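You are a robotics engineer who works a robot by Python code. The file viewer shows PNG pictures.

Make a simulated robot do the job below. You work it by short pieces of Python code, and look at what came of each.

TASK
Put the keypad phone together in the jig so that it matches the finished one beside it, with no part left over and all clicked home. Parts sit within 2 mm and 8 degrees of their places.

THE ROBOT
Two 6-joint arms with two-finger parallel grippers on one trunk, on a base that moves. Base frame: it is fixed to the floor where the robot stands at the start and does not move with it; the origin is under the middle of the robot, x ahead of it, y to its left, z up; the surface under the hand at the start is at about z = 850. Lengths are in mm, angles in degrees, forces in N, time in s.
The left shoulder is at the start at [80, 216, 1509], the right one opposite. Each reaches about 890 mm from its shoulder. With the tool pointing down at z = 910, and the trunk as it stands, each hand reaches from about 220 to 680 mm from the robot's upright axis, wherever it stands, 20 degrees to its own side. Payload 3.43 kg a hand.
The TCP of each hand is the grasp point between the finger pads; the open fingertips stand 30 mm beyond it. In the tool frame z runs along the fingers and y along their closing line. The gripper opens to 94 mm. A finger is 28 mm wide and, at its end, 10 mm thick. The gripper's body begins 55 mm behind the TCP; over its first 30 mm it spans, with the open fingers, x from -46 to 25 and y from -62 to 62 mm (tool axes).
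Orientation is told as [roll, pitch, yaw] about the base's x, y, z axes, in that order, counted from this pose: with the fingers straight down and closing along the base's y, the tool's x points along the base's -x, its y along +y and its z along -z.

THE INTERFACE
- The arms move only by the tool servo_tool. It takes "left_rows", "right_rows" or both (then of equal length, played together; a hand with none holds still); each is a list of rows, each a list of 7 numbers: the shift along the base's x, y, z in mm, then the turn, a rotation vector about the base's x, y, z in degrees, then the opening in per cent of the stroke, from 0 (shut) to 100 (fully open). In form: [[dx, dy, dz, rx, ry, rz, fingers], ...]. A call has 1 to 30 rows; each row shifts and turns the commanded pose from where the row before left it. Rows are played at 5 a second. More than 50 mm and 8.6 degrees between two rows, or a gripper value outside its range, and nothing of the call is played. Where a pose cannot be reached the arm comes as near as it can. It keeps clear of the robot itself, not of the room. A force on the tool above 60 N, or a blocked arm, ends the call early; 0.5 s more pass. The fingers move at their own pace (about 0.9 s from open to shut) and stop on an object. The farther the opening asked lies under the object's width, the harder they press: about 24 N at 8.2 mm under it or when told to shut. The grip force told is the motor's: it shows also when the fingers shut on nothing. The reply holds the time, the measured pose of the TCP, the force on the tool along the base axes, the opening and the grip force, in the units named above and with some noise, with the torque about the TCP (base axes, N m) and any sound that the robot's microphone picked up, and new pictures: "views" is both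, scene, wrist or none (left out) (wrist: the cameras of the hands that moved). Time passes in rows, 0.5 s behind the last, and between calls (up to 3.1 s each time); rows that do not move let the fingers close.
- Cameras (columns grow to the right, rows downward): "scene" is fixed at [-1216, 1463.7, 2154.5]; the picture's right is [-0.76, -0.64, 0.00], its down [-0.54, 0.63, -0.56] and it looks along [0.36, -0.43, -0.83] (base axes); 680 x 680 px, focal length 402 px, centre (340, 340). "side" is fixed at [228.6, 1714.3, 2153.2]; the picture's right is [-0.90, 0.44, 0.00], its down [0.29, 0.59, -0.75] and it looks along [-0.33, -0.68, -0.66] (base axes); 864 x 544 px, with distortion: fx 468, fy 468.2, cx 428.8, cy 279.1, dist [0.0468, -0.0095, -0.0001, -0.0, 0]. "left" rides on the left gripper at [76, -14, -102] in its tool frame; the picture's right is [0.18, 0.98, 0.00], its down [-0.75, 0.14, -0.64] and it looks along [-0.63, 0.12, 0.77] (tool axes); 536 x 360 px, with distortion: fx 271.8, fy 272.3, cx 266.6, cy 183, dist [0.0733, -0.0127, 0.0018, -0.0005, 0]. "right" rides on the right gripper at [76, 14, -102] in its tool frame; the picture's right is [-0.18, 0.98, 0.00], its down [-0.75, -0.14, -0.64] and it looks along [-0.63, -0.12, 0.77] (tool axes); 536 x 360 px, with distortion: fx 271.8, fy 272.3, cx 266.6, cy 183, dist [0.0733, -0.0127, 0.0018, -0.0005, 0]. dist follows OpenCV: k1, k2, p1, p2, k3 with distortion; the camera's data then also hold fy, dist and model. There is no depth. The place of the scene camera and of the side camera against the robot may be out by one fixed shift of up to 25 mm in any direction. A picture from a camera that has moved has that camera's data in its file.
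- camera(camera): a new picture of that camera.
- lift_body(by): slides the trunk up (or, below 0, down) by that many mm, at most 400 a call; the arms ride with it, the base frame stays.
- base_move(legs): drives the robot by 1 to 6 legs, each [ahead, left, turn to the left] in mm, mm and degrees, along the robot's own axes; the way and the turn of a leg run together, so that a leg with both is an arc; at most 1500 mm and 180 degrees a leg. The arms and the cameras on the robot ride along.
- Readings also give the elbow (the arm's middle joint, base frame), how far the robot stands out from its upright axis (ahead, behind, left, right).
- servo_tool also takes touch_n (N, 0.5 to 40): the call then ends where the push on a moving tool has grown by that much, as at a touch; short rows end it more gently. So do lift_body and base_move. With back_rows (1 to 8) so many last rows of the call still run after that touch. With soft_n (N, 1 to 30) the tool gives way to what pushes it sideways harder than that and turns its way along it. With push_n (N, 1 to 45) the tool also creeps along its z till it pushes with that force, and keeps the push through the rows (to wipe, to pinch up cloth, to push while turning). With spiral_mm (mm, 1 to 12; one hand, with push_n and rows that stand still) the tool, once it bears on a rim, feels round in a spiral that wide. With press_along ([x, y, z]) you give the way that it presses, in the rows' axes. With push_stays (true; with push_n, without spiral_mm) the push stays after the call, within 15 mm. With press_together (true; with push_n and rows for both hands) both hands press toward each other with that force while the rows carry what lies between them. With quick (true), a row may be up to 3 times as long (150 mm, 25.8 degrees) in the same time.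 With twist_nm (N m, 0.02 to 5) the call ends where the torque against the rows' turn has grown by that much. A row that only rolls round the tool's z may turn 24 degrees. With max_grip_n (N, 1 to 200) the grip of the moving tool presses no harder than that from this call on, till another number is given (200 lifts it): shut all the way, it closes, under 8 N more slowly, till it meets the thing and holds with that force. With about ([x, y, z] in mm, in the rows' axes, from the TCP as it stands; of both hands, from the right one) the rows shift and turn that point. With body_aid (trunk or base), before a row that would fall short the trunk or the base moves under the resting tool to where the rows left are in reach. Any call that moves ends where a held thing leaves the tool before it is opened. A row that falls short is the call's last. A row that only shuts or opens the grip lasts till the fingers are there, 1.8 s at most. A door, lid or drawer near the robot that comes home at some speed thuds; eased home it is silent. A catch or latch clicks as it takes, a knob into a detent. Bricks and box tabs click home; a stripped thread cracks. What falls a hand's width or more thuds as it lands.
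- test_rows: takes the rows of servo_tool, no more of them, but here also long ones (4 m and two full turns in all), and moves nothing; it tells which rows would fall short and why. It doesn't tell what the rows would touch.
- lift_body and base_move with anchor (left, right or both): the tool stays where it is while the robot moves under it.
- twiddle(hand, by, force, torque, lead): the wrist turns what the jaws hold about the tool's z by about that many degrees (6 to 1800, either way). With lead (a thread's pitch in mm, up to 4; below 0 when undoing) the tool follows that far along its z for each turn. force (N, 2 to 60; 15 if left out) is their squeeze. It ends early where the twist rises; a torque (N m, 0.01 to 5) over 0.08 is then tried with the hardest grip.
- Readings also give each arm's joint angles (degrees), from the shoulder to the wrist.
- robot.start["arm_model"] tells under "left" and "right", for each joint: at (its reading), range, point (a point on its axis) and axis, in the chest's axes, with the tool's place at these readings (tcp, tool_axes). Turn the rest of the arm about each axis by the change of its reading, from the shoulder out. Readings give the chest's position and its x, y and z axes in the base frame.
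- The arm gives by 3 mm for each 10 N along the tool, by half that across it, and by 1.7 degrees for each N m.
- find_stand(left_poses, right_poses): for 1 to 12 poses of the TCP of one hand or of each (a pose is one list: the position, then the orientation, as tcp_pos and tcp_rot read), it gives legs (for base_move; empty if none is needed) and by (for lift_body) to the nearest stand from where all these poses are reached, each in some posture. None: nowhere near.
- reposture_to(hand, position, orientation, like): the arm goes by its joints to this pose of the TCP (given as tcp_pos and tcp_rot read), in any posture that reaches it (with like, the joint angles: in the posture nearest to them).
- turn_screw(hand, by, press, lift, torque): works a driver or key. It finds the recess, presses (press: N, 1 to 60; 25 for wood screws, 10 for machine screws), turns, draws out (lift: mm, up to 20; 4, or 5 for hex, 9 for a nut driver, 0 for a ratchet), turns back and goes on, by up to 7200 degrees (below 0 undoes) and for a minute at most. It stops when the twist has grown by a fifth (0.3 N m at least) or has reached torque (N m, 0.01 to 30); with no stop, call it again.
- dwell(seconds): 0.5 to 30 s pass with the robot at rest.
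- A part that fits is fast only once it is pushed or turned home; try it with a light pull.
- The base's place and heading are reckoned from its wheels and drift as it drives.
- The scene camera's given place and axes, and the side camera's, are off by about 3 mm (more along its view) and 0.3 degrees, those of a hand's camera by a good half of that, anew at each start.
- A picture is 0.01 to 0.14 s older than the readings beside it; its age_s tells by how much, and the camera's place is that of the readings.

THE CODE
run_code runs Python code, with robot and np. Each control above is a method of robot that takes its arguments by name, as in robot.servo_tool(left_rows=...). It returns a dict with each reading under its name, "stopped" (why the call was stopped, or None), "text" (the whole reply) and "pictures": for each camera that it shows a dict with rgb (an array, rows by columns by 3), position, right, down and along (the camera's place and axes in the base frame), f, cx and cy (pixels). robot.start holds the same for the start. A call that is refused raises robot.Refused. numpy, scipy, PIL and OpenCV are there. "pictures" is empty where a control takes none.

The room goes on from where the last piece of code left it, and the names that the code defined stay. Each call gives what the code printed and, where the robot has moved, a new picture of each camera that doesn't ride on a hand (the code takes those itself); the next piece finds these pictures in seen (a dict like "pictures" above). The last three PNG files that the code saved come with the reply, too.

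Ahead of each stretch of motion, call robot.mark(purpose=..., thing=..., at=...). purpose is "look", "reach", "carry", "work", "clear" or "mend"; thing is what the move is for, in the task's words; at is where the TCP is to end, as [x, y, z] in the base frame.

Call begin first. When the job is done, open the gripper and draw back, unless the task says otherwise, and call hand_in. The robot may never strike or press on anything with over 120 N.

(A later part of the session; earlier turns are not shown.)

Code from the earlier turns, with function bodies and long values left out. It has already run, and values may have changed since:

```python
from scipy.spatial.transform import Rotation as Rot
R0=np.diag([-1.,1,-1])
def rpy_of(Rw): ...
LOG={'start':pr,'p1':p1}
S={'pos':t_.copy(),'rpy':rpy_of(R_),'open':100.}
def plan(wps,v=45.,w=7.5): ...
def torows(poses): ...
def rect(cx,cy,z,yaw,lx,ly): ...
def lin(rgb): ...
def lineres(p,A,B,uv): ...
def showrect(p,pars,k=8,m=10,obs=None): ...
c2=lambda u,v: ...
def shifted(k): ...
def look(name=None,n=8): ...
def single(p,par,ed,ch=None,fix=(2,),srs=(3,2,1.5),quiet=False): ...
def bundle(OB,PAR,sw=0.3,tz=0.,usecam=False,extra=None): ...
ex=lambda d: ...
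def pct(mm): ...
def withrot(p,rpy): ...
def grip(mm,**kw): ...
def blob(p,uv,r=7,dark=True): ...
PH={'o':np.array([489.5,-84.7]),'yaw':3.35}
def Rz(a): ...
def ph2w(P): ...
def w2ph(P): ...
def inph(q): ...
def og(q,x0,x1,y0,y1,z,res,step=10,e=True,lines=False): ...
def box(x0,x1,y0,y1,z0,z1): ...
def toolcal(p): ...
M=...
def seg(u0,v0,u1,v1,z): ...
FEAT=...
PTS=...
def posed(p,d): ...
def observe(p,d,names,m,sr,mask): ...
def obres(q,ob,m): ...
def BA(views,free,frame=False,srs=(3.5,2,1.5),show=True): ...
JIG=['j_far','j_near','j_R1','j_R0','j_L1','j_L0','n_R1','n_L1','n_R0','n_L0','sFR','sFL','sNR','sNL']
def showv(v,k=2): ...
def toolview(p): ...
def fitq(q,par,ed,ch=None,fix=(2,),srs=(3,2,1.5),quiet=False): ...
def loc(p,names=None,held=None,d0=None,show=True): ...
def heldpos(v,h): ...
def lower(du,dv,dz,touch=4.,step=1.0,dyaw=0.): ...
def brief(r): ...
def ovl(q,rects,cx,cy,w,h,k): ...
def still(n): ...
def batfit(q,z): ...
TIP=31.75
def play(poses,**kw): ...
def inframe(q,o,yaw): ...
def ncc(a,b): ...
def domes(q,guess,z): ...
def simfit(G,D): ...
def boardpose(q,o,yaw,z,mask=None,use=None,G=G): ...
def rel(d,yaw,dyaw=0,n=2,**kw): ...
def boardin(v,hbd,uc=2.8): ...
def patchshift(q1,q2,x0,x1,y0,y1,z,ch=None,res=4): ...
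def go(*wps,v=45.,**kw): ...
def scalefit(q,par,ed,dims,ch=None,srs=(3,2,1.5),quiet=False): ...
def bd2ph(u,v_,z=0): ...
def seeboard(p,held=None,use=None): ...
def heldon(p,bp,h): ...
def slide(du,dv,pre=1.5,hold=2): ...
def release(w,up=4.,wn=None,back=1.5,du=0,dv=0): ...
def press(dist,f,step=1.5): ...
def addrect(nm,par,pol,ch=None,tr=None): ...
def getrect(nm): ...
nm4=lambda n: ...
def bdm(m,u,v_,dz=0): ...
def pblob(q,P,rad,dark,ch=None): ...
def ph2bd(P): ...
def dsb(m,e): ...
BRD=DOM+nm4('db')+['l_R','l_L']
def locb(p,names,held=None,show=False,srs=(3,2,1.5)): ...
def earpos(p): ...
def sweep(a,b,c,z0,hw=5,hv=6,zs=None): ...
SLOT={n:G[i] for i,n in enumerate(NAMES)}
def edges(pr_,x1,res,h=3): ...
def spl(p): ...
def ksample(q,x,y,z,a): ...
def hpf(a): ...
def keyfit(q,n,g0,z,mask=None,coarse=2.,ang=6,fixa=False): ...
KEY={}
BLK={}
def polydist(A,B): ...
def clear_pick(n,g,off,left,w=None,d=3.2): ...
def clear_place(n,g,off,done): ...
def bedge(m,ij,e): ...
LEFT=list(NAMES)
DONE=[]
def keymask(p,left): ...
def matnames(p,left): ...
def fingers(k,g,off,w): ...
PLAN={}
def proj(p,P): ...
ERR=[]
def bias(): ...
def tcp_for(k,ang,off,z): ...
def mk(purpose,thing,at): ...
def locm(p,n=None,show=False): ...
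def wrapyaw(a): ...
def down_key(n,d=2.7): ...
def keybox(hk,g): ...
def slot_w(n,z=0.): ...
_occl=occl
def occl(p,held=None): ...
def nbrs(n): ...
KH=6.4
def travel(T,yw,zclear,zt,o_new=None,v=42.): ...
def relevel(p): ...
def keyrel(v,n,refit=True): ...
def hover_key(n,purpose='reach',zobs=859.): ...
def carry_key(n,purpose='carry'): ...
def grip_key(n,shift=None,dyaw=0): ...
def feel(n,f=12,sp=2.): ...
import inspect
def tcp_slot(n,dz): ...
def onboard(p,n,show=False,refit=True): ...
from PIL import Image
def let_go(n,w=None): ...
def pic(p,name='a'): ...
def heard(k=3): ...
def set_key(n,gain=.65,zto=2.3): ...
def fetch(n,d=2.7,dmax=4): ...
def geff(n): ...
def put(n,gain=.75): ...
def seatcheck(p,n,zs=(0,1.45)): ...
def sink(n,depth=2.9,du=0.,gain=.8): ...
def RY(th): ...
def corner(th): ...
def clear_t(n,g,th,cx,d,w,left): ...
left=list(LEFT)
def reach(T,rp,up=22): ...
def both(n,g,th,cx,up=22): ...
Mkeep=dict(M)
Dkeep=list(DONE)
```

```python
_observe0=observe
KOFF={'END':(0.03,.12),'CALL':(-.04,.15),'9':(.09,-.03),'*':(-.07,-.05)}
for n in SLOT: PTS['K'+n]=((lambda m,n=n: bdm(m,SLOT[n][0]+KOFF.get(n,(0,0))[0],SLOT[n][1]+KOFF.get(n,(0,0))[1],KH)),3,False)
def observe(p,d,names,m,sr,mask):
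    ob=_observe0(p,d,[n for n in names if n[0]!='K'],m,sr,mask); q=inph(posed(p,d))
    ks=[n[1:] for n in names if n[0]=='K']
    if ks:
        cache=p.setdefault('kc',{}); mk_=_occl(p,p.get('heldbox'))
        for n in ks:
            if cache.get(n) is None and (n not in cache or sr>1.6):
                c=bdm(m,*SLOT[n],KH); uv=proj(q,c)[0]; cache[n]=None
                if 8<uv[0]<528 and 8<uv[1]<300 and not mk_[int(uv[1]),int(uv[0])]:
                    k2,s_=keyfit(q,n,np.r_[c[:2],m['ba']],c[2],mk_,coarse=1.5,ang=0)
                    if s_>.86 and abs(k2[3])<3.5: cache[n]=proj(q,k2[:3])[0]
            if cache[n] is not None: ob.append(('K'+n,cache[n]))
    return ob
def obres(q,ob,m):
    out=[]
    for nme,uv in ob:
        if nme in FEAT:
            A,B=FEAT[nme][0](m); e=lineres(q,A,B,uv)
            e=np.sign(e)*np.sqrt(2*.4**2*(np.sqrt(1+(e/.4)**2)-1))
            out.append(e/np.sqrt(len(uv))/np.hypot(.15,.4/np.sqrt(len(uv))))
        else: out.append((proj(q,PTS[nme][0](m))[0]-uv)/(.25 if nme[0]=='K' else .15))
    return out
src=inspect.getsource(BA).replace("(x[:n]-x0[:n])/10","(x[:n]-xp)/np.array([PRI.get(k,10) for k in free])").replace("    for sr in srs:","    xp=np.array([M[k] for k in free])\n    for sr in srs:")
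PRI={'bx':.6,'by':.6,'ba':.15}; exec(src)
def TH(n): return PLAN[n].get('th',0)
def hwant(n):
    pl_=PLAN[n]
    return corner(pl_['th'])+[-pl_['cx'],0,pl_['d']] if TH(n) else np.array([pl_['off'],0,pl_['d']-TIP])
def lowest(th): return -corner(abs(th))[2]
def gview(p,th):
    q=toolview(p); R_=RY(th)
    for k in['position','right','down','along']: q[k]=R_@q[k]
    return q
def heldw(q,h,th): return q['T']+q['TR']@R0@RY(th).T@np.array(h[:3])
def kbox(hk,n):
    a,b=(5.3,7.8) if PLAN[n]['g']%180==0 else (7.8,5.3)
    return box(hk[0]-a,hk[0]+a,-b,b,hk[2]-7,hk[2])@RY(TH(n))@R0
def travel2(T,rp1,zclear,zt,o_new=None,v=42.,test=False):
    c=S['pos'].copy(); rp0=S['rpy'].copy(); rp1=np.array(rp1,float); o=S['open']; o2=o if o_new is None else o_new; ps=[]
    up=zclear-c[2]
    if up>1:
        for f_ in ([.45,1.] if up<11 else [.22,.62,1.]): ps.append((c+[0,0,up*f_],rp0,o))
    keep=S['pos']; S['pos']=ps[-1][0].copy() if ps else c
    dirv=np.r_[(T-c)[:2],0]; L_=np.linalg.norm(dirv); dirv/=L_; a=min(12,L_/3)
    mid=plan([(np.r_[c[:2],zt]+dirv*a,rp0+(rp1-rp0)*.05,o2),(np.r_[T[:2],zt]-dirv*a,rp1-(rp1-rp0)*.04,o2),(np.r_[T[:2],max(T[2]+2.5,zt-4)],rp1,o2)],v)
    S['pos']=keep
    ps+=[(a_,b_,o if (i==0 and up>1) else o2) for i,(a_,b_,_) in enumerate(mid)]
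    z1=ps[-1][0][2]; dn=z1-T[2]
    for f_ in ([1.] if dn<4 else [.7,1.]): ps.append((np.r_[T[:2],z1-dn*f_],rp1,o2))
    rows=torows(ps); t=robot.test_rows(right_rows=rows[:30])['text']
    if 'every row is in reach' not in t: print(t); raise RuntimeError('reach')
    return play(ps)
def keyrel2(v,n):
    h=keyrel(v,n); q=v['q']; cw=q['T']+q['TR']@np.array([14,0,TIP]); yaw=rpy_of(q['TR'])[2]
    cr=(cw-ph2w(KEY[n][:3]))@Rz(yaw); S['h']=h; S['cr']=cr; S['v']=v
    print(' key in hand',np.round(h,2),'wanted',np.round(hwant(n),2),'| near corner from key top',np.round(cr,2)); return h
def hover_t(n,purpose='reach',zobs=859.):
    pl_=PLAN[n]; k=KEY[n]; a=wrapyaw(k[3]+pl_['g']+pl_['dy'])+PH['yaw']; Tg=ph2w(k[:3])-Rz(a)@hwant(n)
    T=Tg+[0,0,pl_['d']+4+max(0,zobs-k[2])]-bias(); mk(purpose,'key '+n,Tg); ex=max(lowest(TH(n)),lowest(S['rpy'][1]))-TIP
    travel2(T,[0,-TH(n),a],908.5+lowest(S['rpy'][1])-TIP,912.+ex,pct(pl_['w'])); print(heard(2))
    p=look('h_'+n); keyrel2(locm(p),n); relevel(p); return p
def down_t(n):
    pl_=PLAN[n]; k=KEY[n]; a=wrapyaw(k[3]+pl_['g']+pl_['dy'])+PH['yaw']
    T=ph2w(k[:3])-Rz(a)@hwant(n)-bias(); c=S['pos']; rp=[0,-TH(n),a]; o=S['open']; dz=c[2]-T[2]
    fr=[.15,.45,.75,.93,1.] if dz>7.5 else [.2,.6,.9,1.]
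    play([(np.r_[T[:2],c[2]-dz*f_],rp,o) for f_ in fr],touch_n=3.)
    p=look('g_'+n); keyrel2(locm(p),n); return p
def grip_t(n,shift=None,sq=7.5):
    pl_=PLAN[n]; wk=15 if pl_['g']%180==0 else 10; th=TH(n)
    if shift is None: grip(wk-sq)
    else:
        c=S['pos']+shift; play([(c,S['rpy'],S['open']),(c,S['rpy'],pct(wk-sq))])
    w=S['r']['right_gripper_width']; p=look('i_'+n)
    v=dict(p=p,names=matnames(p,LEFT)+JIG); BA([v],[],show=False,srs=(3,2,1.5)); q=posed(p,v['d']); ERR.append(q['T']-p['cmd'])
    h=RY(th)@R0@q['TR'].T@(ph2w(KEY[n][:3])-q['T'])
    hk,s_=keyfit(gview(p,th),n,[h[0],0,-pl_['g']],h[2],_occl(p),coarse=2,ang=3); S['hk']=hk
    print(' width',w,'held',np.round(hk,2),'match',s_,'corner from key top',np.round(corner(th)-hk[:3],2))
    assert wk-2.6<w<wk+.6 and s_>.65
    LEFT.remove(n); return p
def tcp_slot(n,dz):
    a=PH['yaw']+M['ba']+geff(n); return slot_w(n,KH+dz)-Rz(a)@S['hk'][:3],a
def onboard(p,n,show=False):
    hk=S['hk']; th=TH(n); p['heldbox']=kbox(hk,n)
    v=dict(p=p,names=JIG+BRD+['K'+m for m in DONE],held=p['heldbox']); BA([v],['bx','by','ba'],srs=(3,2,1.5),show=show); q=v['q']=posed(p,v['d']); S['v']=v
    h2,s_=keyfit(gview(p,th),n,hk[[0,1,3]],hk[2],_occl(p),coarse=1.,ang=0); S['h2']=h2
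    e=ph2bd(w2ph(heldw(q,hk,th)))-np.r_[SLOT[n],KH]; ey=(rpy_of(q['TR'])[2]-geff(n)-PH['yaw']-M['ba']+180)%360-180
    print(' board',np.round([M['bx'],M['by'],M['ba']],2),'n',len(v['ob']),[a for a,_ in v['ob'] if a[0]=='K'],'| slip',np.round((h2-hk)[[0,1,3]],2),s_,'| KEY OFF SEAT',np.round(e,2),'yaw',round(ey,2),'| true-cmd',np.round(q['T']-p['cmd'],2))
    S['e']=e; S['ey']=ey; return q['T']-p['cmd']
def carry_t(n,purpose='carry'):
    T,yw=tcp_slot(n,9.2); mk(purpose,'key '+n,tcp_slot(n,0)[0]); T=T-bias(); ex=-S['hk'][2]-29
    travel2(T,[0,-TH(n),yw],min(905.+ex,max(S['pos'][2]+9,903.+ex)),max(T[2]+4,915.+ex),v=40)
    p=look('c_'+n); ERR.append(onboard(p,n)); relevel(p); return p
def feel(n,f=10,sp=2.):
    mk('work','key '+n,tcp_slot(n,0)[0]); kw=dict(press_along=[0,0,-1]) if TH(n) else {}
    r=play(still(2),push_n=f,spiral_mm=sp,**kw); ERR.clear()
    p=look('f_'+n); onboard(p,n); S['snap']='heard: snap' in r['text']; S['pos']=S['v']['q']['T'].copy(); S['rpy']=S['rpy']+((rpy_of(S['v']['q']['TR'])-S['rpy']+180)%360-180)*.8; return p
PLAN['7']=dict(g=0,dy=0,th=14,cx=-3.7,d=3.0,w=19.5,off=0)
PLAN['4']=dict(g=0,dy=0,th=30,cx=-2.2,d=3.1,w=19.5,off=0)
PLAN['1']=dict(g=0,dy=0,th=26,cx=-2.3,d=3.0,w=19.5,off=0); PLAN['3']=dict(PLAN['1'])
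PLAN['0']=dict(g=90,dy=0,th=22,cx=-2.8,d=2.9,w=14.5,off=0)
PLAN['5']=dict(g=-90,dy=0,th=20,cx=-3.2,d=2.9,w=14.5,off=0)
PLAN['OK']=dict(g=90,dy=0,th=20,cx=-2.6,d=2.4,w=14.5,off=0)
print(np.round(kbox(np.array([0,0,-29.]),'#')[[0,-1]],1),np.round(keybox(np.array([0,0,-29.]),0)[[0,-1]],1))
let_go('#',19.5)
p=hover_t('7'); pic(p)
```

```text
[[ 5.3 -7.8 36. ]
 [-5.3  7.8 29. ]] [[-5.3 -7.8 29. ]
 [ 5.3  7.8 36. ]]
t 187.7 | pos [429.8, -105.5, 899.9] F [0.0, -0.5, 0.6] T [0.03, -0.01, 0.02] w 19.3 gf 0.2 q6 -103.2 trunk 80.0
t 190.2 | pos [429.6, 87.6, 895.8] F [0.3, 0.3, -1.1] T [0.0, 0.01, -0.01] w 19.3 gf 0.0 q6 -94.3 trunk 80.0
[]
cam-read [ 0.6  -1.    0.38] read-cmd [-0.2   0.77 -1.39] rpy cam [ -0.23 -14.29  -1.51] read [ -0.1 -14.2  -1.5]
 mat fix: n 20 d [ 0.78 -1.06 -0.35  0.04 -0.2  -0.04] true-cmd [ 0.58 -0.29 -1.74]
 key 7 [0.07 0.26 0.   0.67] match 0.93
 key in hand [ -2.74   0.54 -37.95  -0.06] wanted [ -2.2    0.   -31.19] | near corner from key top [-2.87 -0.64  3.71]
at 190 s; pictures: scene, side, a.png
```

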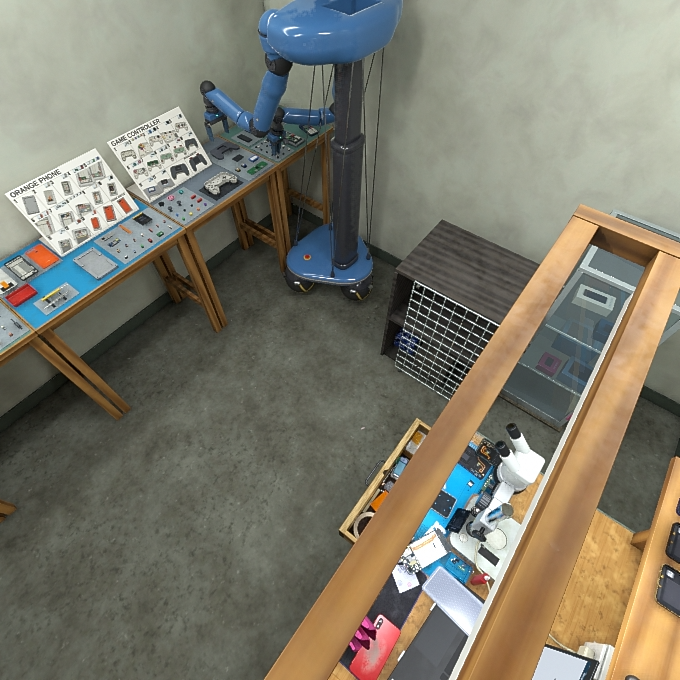

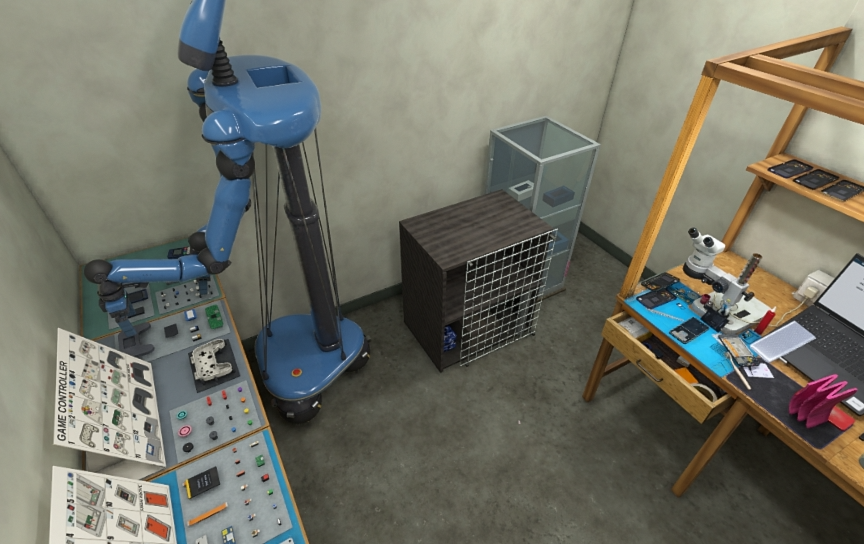

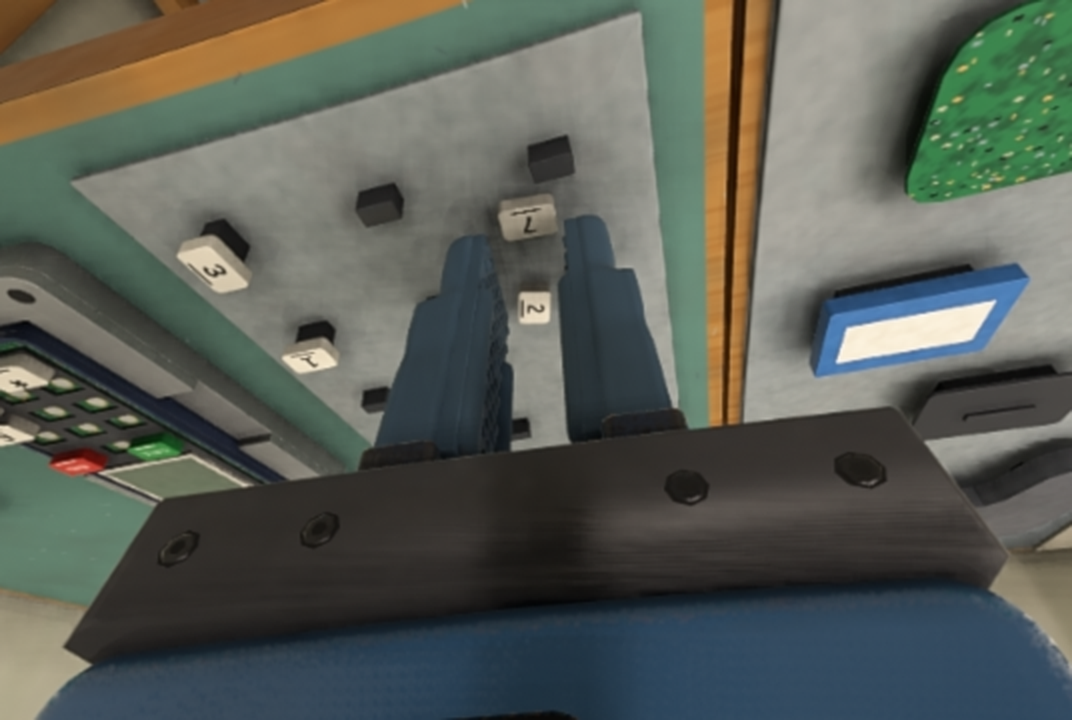

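```python
def pick_t(n,tolx=1.2,told=.8):
    pl_=PLAN[n]; p=down_t(n); cr=S['cr']
    ex=cr[0]-pl_['cx']; ed=-cr[2]-pl_['d']
    if abs(cr[1])>2 or S['r']['stopped']: print('CHECK'); return p,False
    sh=None
    if abs(ex)>tolx or abs(ed)>told: sh=Rz(S['rpy'][2])@np.array([-ex*.8,-cr[1]*.7,ed*.8]); print(' shift',np.round(sh,2))
    return grip_t(n,sh),True
p,ok=pick_t('7')
if ok: p=carry_t('7')
pic(p)
```

```text
t 191.4 | pos [428.6, 88.6, 889.6] F [-0.2, -0.9, -0.5] T [0.01, 0.0, 0.01] w 19.3 gf 0.1 q6 -93.2 trunk 80.0
cam-read [ 1.21 -1.44 -0.57] read-cmd [-0.93  1.35 -0.06] rpy cam [-1.00e-02 -1.43e+01 -1.58e+00] read [  0.  -14.2  -1.5]
 mat fix: n 16 d [ 0.58 -0.55 -0.46 -0.12 -0.08 -0.02] true-cmd [-0.35  0.79 -0.52]
 key 7 [ 0.01 -0.05  0.   -1.46] match 0.9
 key in hand [ -1.49  -0.98 -31.64  -0.05] wanted [ -2.2    0.   -31.19] | near corner from key top [-4.19  0.91 -2.6 ]
t 192.3 | pos [428.9, 88.6, 889.2] F [-0.2, -0.2, 0.7] T [0.04, -0.01, 0.04] w 14.1 gf 18.6 q6 -93.1 trunk 80.0
cam-read [ 1.08 -1.36 -0.61] read-cmd [-0.63  1.35 -0.46] rpy cam [ -0.02 -14.27  -1.58] read [  0.  -14.2  -1.5]
 width 14.1 held [-1.700e+00 -2.000e-02 -3.124e+01 -5.400e-01] match 0.89 corner from key top [-4.21  0.02 -2.95]
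t 194.6 | pos [451.0, -70.0, 912.8] F [0.3, 0.1, -0.6] T [0.01, 0.02, 0.02] w 14.1 gf 18.6 q6 -91.9 trunk 80.0
cam-read [-0.41 -0.09  1.61] read-cmd [ 0.4   0.91 -0.45] rpy cam [  0.09 -14.3    3.43] read [  0.2 -14.1   3.2]
 board [-2.74 -0.44 -0.15] n 18 ['KCALL', 'K9', 'K*', 'K6', 'K#'] | slip [0.04 0.02 0.4 ] 0.91 | KEY OFF SEAT [-0.27 -0.39  9.15] yaw 0.19 | true-cmd [-0.11 -0.14 -0.88]
at 195 s; pictures: scene, side, a.png
```

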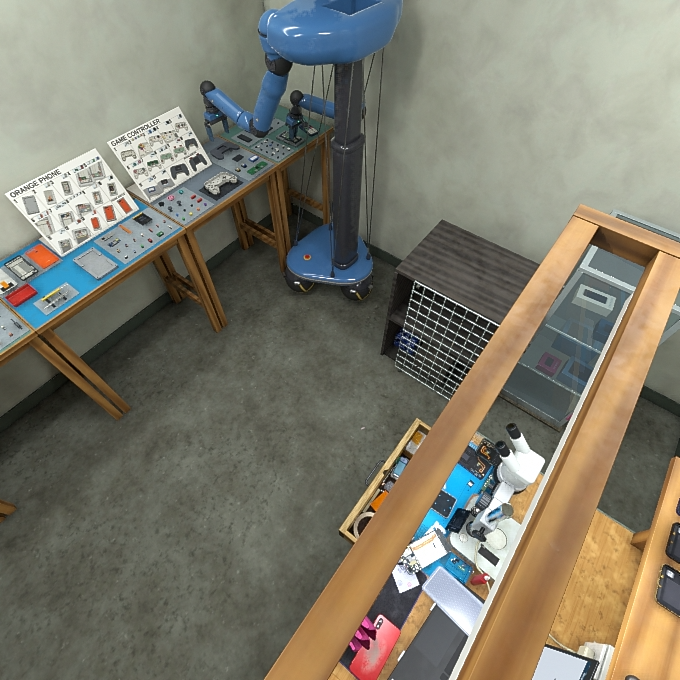

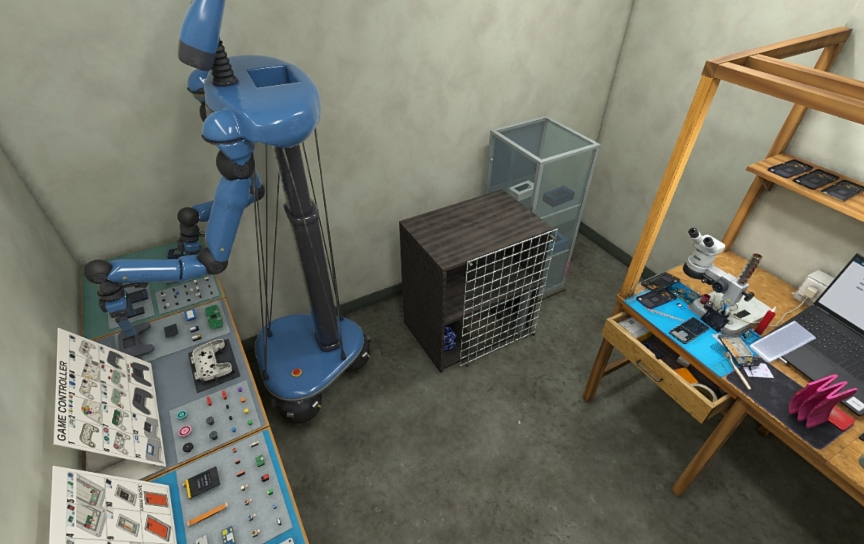

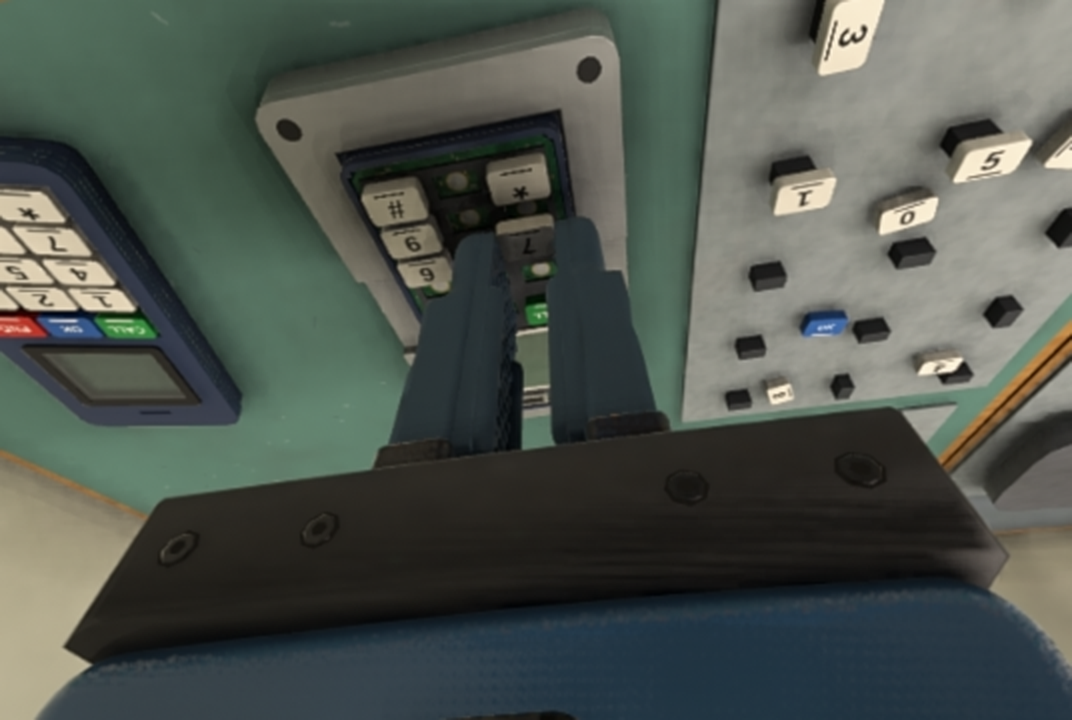

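```python
def put(n,gain=.7,zto=2.4,tol=1.2,f=10):
    p=set_key(n,gain,zto); S['snap']='heard: snap' in S['r']['text']
    if S['snap']: return p
    if np.abs(S['e'][:2]).max()<tol: p=feel(n,f); print('SNAP',S['snap'])
    else: print('CHECK')
    return p
p=put('7'); pic(p)
```

```text
t 196.6 | pos [451.7, -69.8, 907.9] F [0.0, 0.4, 0.3] T [0.0, -0.04, 0.01] w 14.1 gf 18.1 q6 -90.8 trunk 80.0
cam-read [-0.05 -0.29 -1.63] read-cmd [0.93 0.83 1.39] rpy cam [  0.13 -14.28   3.28] read [  0.3 -14.1   3.2]
 board [-2.66 -0.47 -0.12] n 14 ['K9', 'K*', 'K#'] | slip [0.01 0.02 0.24] 0.91 | KEY OFF SEAT [-0.02 -0.41  3.14] yaw 0.1 | true-cmd [ 0.01 -0.47 -0.14]
t 198.3 | pos [451.3, -71.3, 903.6] F [-0.6, 0.8, 1.8] T [-0.04, 0.05, 0.01] w 14.1 gf 18.4 q6 -90.0 trunk 80.0
   >> the right tool went since the first touch: [-0.2, 0.2, 0.3] | heard: snap | stopped in row 2 (right hand): it sank and bears again, or is held from two sides; the commanded pose is now the measured one
cam-read [-0.79  1.51  0.27] read-cmd [0. 0. 0.] rpy cam [  0.25 -14.53   3.43] read [  0.2 -14.5   3.2]
 board [-2.7  -0.45 -0.05] n 13 ['K9', 'K*', 'K#'] | slip [-0.02  0.03  0.53] 0.93 | KEY OFF SEAT [ 0.04 -0.09  0.01] yaw 0.07 | true-cmd [-0.61  0.39 -0.35]
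SNAP True
at 198 s; pictures: scene, side, a.png
```

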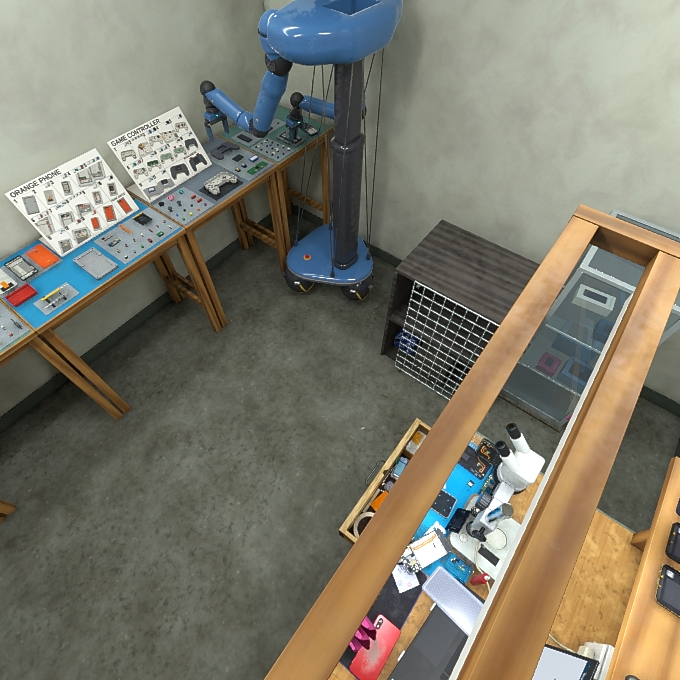

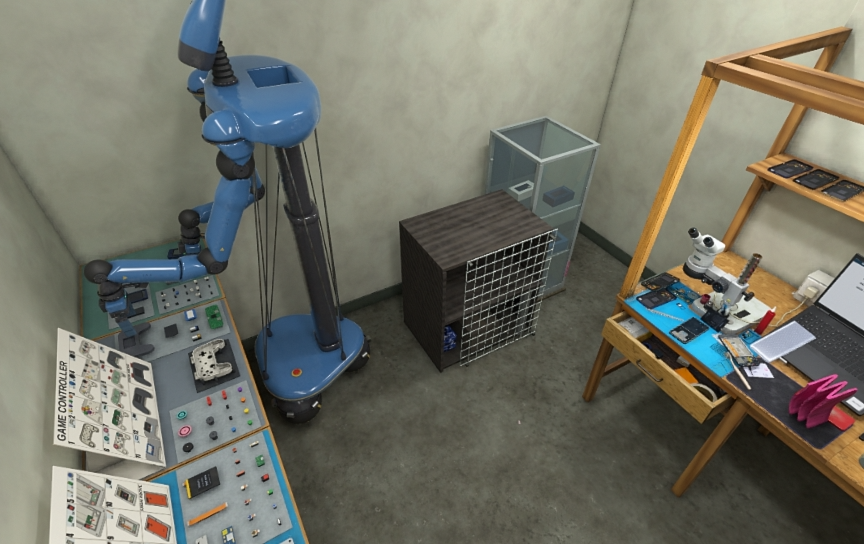

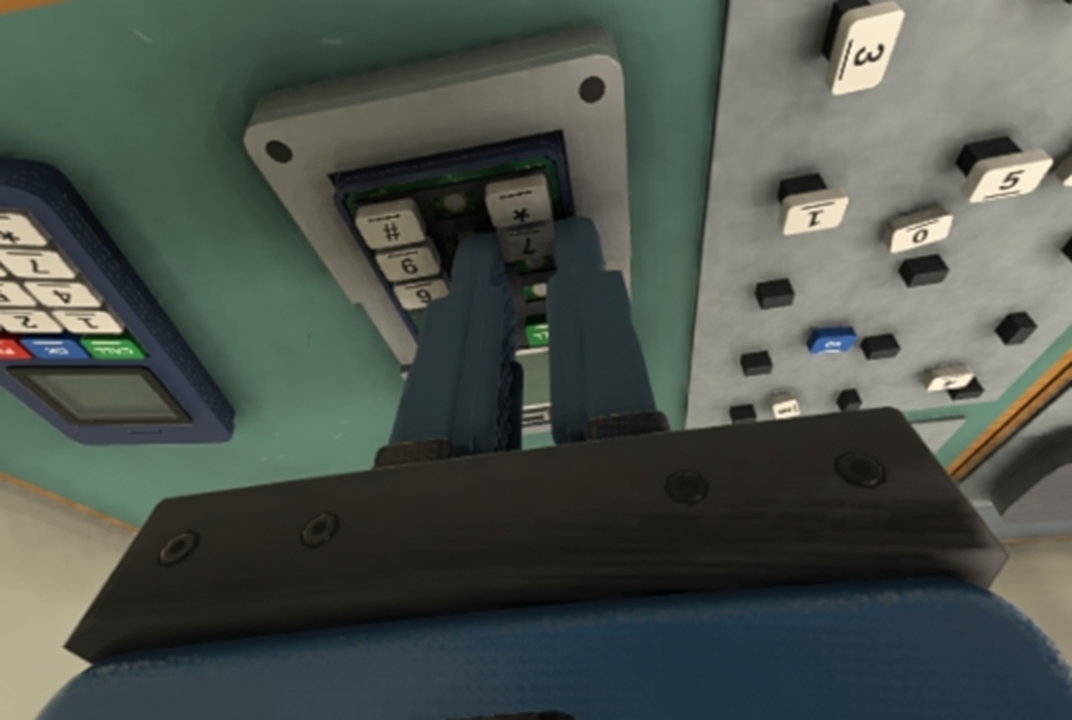

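```python
def fetch_t(n):
    p=hover_t(n)
    if np.abs(S['h'][:2]-hwant(n)[:2]).max()>3.5: print('CHECK'); return p
    p,ok=pick_t(n)
    if ok: p=carry_t(n)
    return p
let_go('7',19.5)
p=fetch_t('4'); pic(p)
```

```text
t 199.2 | pos [452.4, -71.8, 904.1] F [-0.6, 0.0, 0.2] T [-0.03, -0.04, 0.04] w 18.7 gf 0.0 q6 -89.9 trunk 80.0
t 201.8 | pos [564.9, 93.8, 898.3] F [0.0, 0.3, 0.1] T [0.02, 0.01, 0.04] w 18.7 gf 0.1 q6 -75.1 trunk 80.0
[]
cam-read [ 0.02  0.61 -0.32] read-cmd [ 1.31 -0.58  0.8 ] rpy cam [ -0.14 -29.99   4.13] read [ -0.2 -30.    4. ]
 mat fix: n 19 d [-0.68 -0.1  -1.95 -0.03 -0.11 -0.02] true-cmd [ 0.63 -0.67 -1.15]
 key 4 [-0.2   0.21  0.    1.29] match 0.97
 key in hand [  5.17   0.91 -38.85  -0.22] wanted [  5.95   0.   -31.4 ] | near corner from key top [-1.37 -1.01  4.36]
t 203.1 | pos [563.9, 95.1, 888.2] F [-0.1, 0.7, 0.0] T [0.01, -0.03, 0.01] w 18.7 gf 0.0 q6 -74.0 trunk 80.0
cam-read [-0.87  0.39  1.03] read-cmd [ 0.87  0.15 -1.33] rpy cam [ -0.27 -30.01   4.18] read [ -0.2 -30.    4.1]
 mat fix: n 19 d [-1.54 -0.18  0.09  0.   -0.08 -0.02] true-cmd [-0.67 -0.03 -1.24]
 key 4 [-0.11 -0.04  0.    0.6 ] match 0.96
 key in hand [  6.83  -0.48 -30.79  -0.26] wanted [  5.95   0.   -31.4 ] | near corner from key top [-3.03  0.33 -3.7 ]
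t 204.1 | pos [565.1, 95.3, 889.9] F [-0.4, -0.4, -0.5] T [-0.03, 0.03, 0.0] w 14.1 gf 18.7 q6 -74.0 trunk 80.0
cam-read [-1.58  0.5  -0.5 ] read-cmd [2.07 0.35 0.37] rpy cam [ -0.27 -29.99   4.19] read [ -0.2 -29.9   4.1]
 width 14.1 held [ 7.530e+00  1.000e-02 -3.099e+01  1.580e+00] match 0.96 corner from key top [-3.78 -0.01 -3.5 ]
t 206.7 | pos [454.2, -71.3, 913.2] F [0.0, 0.8, 0.4] T [0.0, -0.04, -0.01] w 14.0 gf 18.9 q6 -74.9 trunk 80.0
cam-read [ 0.16 -0.02  0.07] read-cmd [ 0.82 -0.93  0.13] rpy cam [ -0.03 -29.8    3.35] read [  0.1 -29.8   3.2]
 board [-2.26 -0.47 -0.03] n 22 ['KCALL', 'K9', 'K*', 'K6', 'K#', 'K7'] | slip [ 0.03  0.01 -0.98] 0.95 | KEY OFF SEAT [-0.56 -0.31  8.77] yaw -0.15 | true-cmd [ 0.28 -0.51 -1.32]
at 207 s; pictures: scene, side, a.png
```

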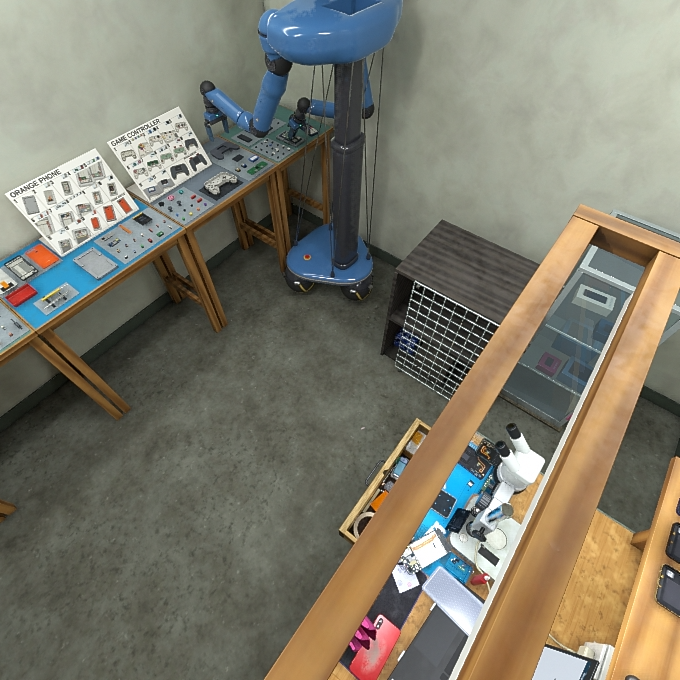

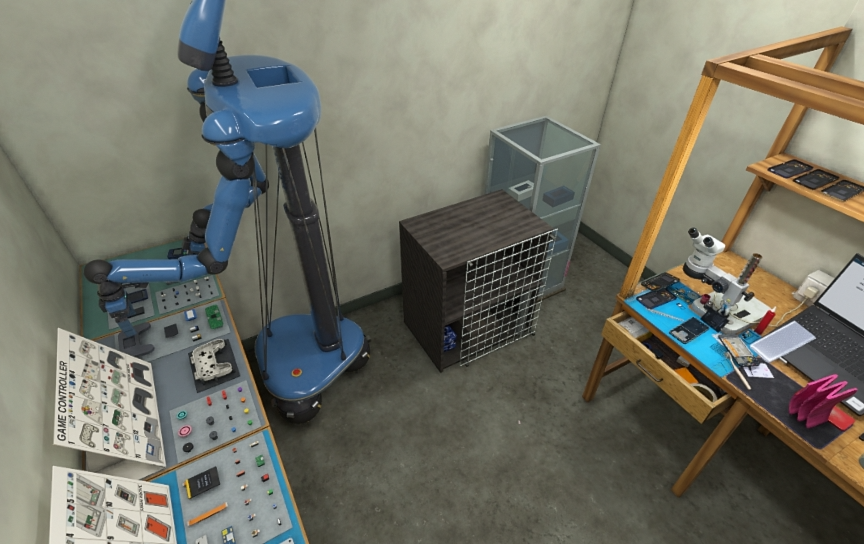

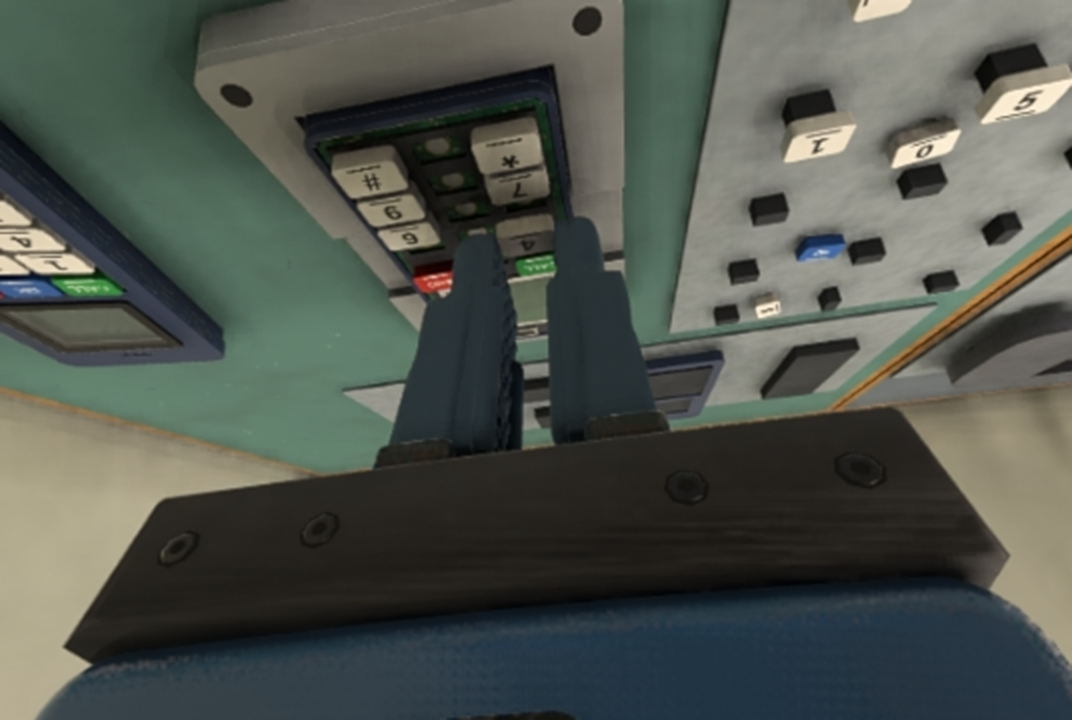

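```python
p=put('4'); pic(p)
```

```text
t 207.7 | pos [455.6, -70.5, 907.2] F [0.0, -1.1, 0.3] T [0.0, 0.0, 0.02] w 14.0 gf 18.3 q6 -74.1 trunk 80.0
cam-read [-0.28  0.48  0.96] read-cmd [ 1.84 -0.37  0.51] rpy cam [ -0.09 -29.89   3.25] read [  0.  -29.8   3. ]
 board [-2.4  -0.36  0.02] n 22 ['K9', 'K*', 'K6', 'K#', 'K7'] | slip [-0.01 -0.   -0.35] 0.95 | KEY OFF SEAT [ 0.69 -0.17  3.51] yaw -0.14 | true-cmd [ 0.97 -0.38 -0.22]
t 209.4 | pos [456.3, -70.4, 903.2] F [-1.3, -1.0, 2.0] T [-0.03, -0.01, 0.0] w 14.0 gf 18.3 q6 -73.3 trunk 80.0
   >> the right tool went since the first touch: [-0.4, 0.3, 0.4] | heard: snap | stopped in row 2 (right hand): it sank and bears again, or is held from two sides; the commanded pose is now the measured one
cam-read [-0.51  0.69  0.51] read-cmd [0. 0. 0.] rpy cam [ -0.09 -30.06   3.35] read [  0.  -29.9   3.4]
 board [ 0.72 -0.21 -0.04] n 15 ['K9', 'K*', 'K6', 'K#'] | slip [-0.04 -0.    0.27] 0.95 | KEY OFF SEAT [ 0.57 -0.05 -0.48] yaw -0.05 | true-cmd [ 1.39  0.3  -0.72]
SNAP True
at 209 s; pictures: scene, side, a.png
```

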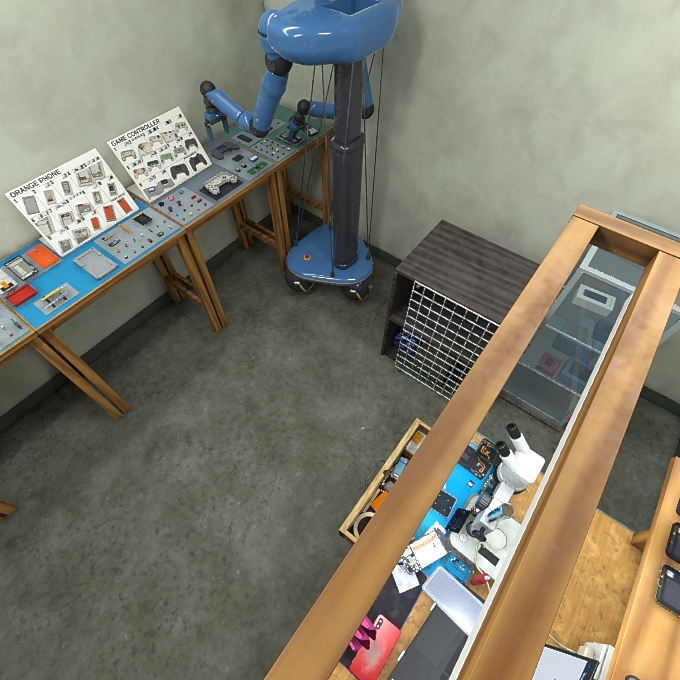

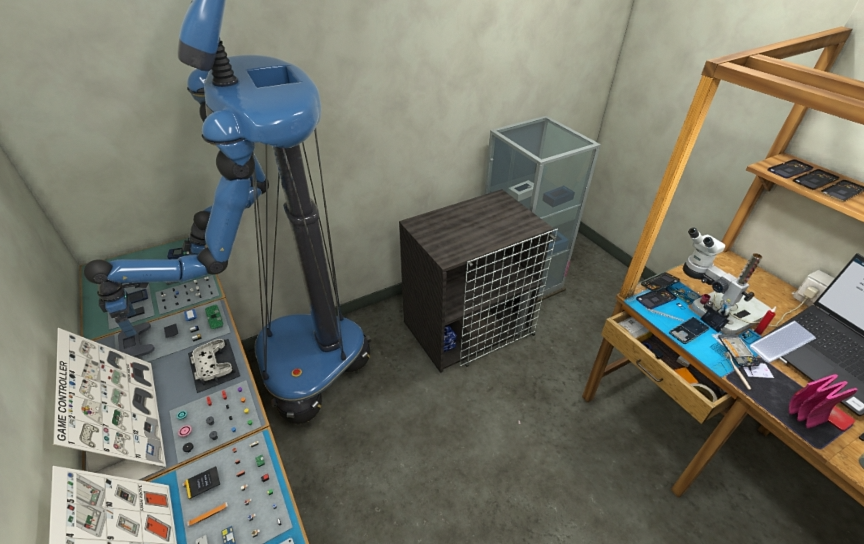

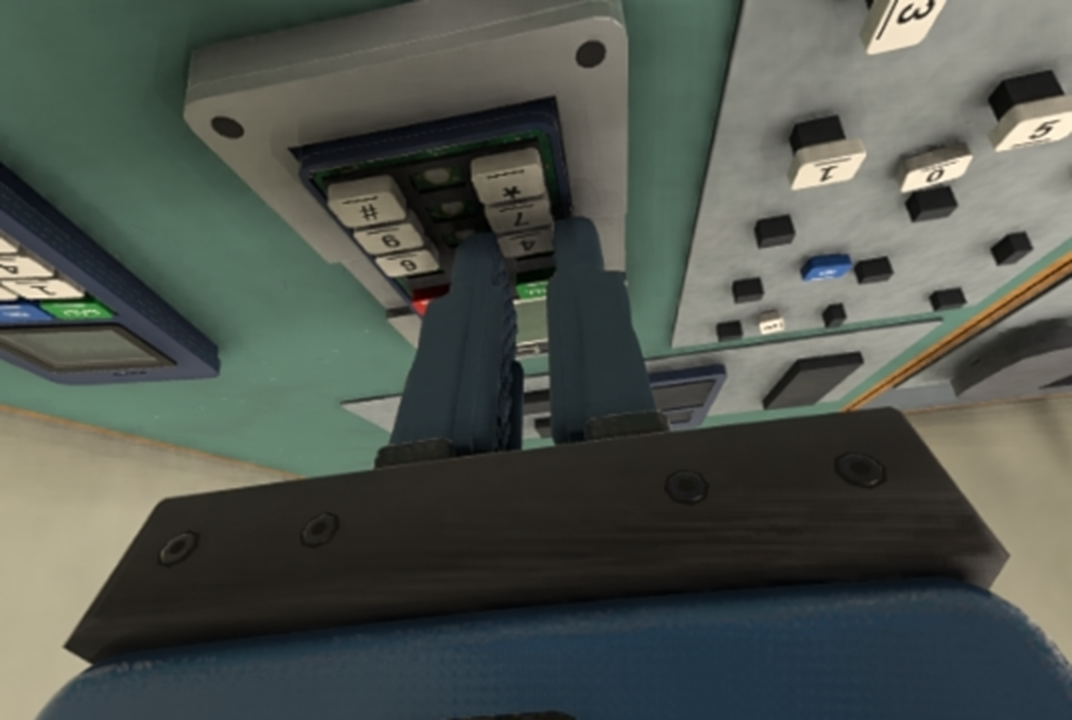

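```python
M.update(bx=-2.45,by=-.4,ba=-.05)
for nm in ('s_4','f_4'):
    p_=LOG[nm]; p_.pop('kc',None); v=dict(p=p_,names=JIG+BRD+['K'+m for m in DONE],held=p_['heldbox']); BA([v],[],srs=(4,3,2,1.5),show=True); print(nm,np.round(w2ph(posed(p_,v['d'])['T']),2))
p_=LOG['f_4']; v=dict(p=p_,names=JIG,held=p_['heldbox']); BA([v],[],srs=(5,3,2,1.5),show=True)
a=Image.fromarray(LOG['s_4']['rgb']).crop((80,0,330,190)).resize((750,570),Image.BICUBIC); b=Image.fromarray(LOG['f_4']['rgb']).crop((80,0,330,190)).resize((750,570),Image.BICUBIC)
o=Image.new('RGB',(1500,570)); o.paste(a,(0,0)); o.paste(b,(750,0)); o.save('/tmp/a.png')
```

```text
d [-0.87 -0.01 -0.75 -0.01 -0.1  -0.03] sd [0.09 0.05 0.09] [('j_far', 0.09), ('j_near', 0.54), ('j_R1', 0.04), ('j_R0', 0.1), ('j_L0', -0.04), ('n_R1', 0.55), ('n_R0', 0.07), ('n_L0', 0.11), ('sNR', [-0.12, -0.05]), ('sNL', [-0.01, -0.02]), ('d7', [-0.06, -0.12]), ('d10', [-0.02, -0.11]), ('d13', [-0.03, -0.05]), ('db1', -0.75), ('db3', 0.03), ('l_R', -0.34), ('K9', [0.15, 0.01]), ('K*', [0.11, 0.01]), ('K6', [0.09, -0.04]), ('K#', [0.14, -0.14]), ('K7', [-0.07, 0.05])]
s_4 [-35.23  16.03 906.45]
 d [-2.04  0.13 -0.61  0.03 -0.15 -0.02] sd [0.1  0.07 0.09] [('j_far', 0.25), ('j_near', 0.43), ('j_R1', -0.02), ('j_R0', 0.2), ('j_L0', 0.03), ('n_R1', 0.48), ('n_R0', 0.15), ('n_L0', 0.29), ('sNR', [0.14, -0.11]), ('sNL', [0.16, -0.33]), ('d10', [0.08, 0.1]), ('d13', [-0.5, -0.01]), ('db1', -0.6), ('db3', -0.14), ('l_R', -0.53), ('K9', [-0.18, 0.12]), ('K*', [-0.36, 0.09]), ('K6', [-0.1, 0.09]), ('K#', [-0.24, -0.01])]
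f_4 [-35.69  16.29 902.59]
 d [ 1.61  0.27 -0.9   0.03  0.35 -0.14] sd [0.15 0.13 0.17] [('j_far', 0.3), ('j_near', 0.11), ('j_R1', -0.53), ('j_R0', 0.06), ('j_L0', -0.02), ('n_R1', -0.6)]
at 209 s; pictures: a.png
```

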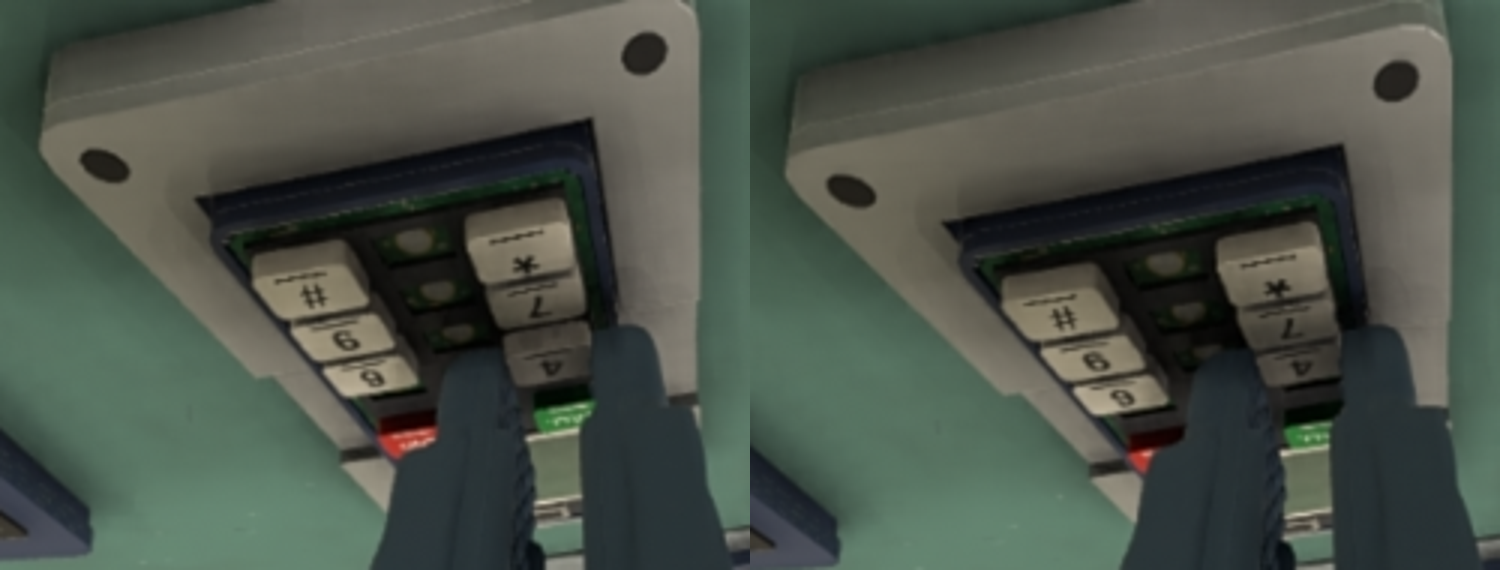

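```python
src=inspect.getsource(onboard).replace("BA([v],['bx','by','ba'],srs=(3,2,1.5),show=show)","BA([v],[],srs=(3,2),show=False); BA([v],['bx','by','ba'],srs=(1.5,1.5),show=show)")
exec(src); 
import linecache
def _reg(name,src): 
    fn='<src_%s>'%name; linecache.cache[fn]=(len(src),None,src.splitlines(True),fn); exec(compile(src,fn,'exec'),globals())
_reg('onboard',src)
S['pos']=ph2w(np.array([-35.69,16.29,902.59]))
let_go('4',19.5)
p=fetch_t('1'); pic(p)
```

```text
t 210.2 | pos [456.4, -70.3, 904.3] F [-0.2, -0.5, 0.7] T [-0.04, -0.01, 0.02] w 20.0 gf 0.0 q6 -73.1 trunk 80.0
t 212.1 | pos [457.2, 6.4, 904.4] F [0.6, -0.3, 1.4] T [-0.03, -0.02, -0.01] w 20.0 gf 0.0 q6 -82.6 trunk 80.0
[]
cam-read [0.99 0.49 0.06] read-cmd [ 1.58 -0.26  0.23] rpy cam [-1.000e-02 -2.621e+01  3.540e+00] read [  0.  -26.1   3.5]
 mat fix: n 37 d [-0.65 -0.27 -1.08  0.06 -0.13  0.04] true-cmd [ 0.93 -0.53 -0.85]
 key 1 [-0.08  0.09  0.   -0.22] match 0.94
 key in hand [  2.66   0.68 -37.82   0.  ] wanted [  3.64   0.   -31.67] | near corner from key top [-1.12 -0.66  3.15]
t 213.4 | pos [456.2, 8.1, 896.7] F [0.1, -0.4, 0.8] T [0.0, 0.01, 0.01] w 20.0 gf 0.0 q6 -81.6 trunk 80.0
cam-read [-0.89 -0.55  1.21] read-cmd [ 1.19  1.06 -0.95] rpy cam [ -0.06 -26.23   3.56] read [  0.1 -26.1   3.5]
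 mat fix: n 38 d [-1.23 -0.81  0.39  0.12 -0.11  0.05] true-cmd [-0.04  0.25 -0.56]
 key 1 [-0.02  0.02  0.   -0.5 ] match 0.92
 key in hand [  4.14  -0.56 -31.59  -0.  ] wanted [  3.64   0.   -31.67] | near corner from key top [-2.6   0.6  -3.08]
t 214.2 | pos [456.4, 8.2, 897.0] F [0.1, 0.0, 0.2] T [-0.02, 0.01, -0.01] w 14.1 gf 18.4 q6 -81.6 trunk 80.0
cam-read [-0.82 -0.65  1.25] read-cmd [ 1.39  1.16 -0.65] rpy cam [ -0.06 -26.2    3.56] read [  0.1 -26.1   3.5]
 width 14.1 held [  4.78   0.05 -31.95  -0.39] match 0.91 corner from key top [-3.44 -0.05 -2.72]
t 216.0 | pos [469.4, -69.5, 913.8] F [0.0, 0.9, -0.4] T [0.01, 0.02, -0.02] w 14.1 gf 17.9 q6 -79.1 trunk 80.0
cam-read [ 0.4  -0.03  1.37] read-cmd [0.98 0.15 0.24] rpy cam [ -0.   -26.22   3.62] read [  0.1 -26.1   3.5]
 board [-1.98 -0.45 -0.  ] n 22 ['KEND', 'K9', 'K*', 'K6', 'K#', 'K7', 'K4'] | slip [0.06 0.02 0.49] 0.89 | KEY OFF SEAT [0.87 0.23 9.06] yaw 0.25 | true-cmd [ 1.43  0.18 -0.6 ]
 relevel [ 0.05 -0.16  0.26]
at 216 s; pictures: scene, side, a.png
```

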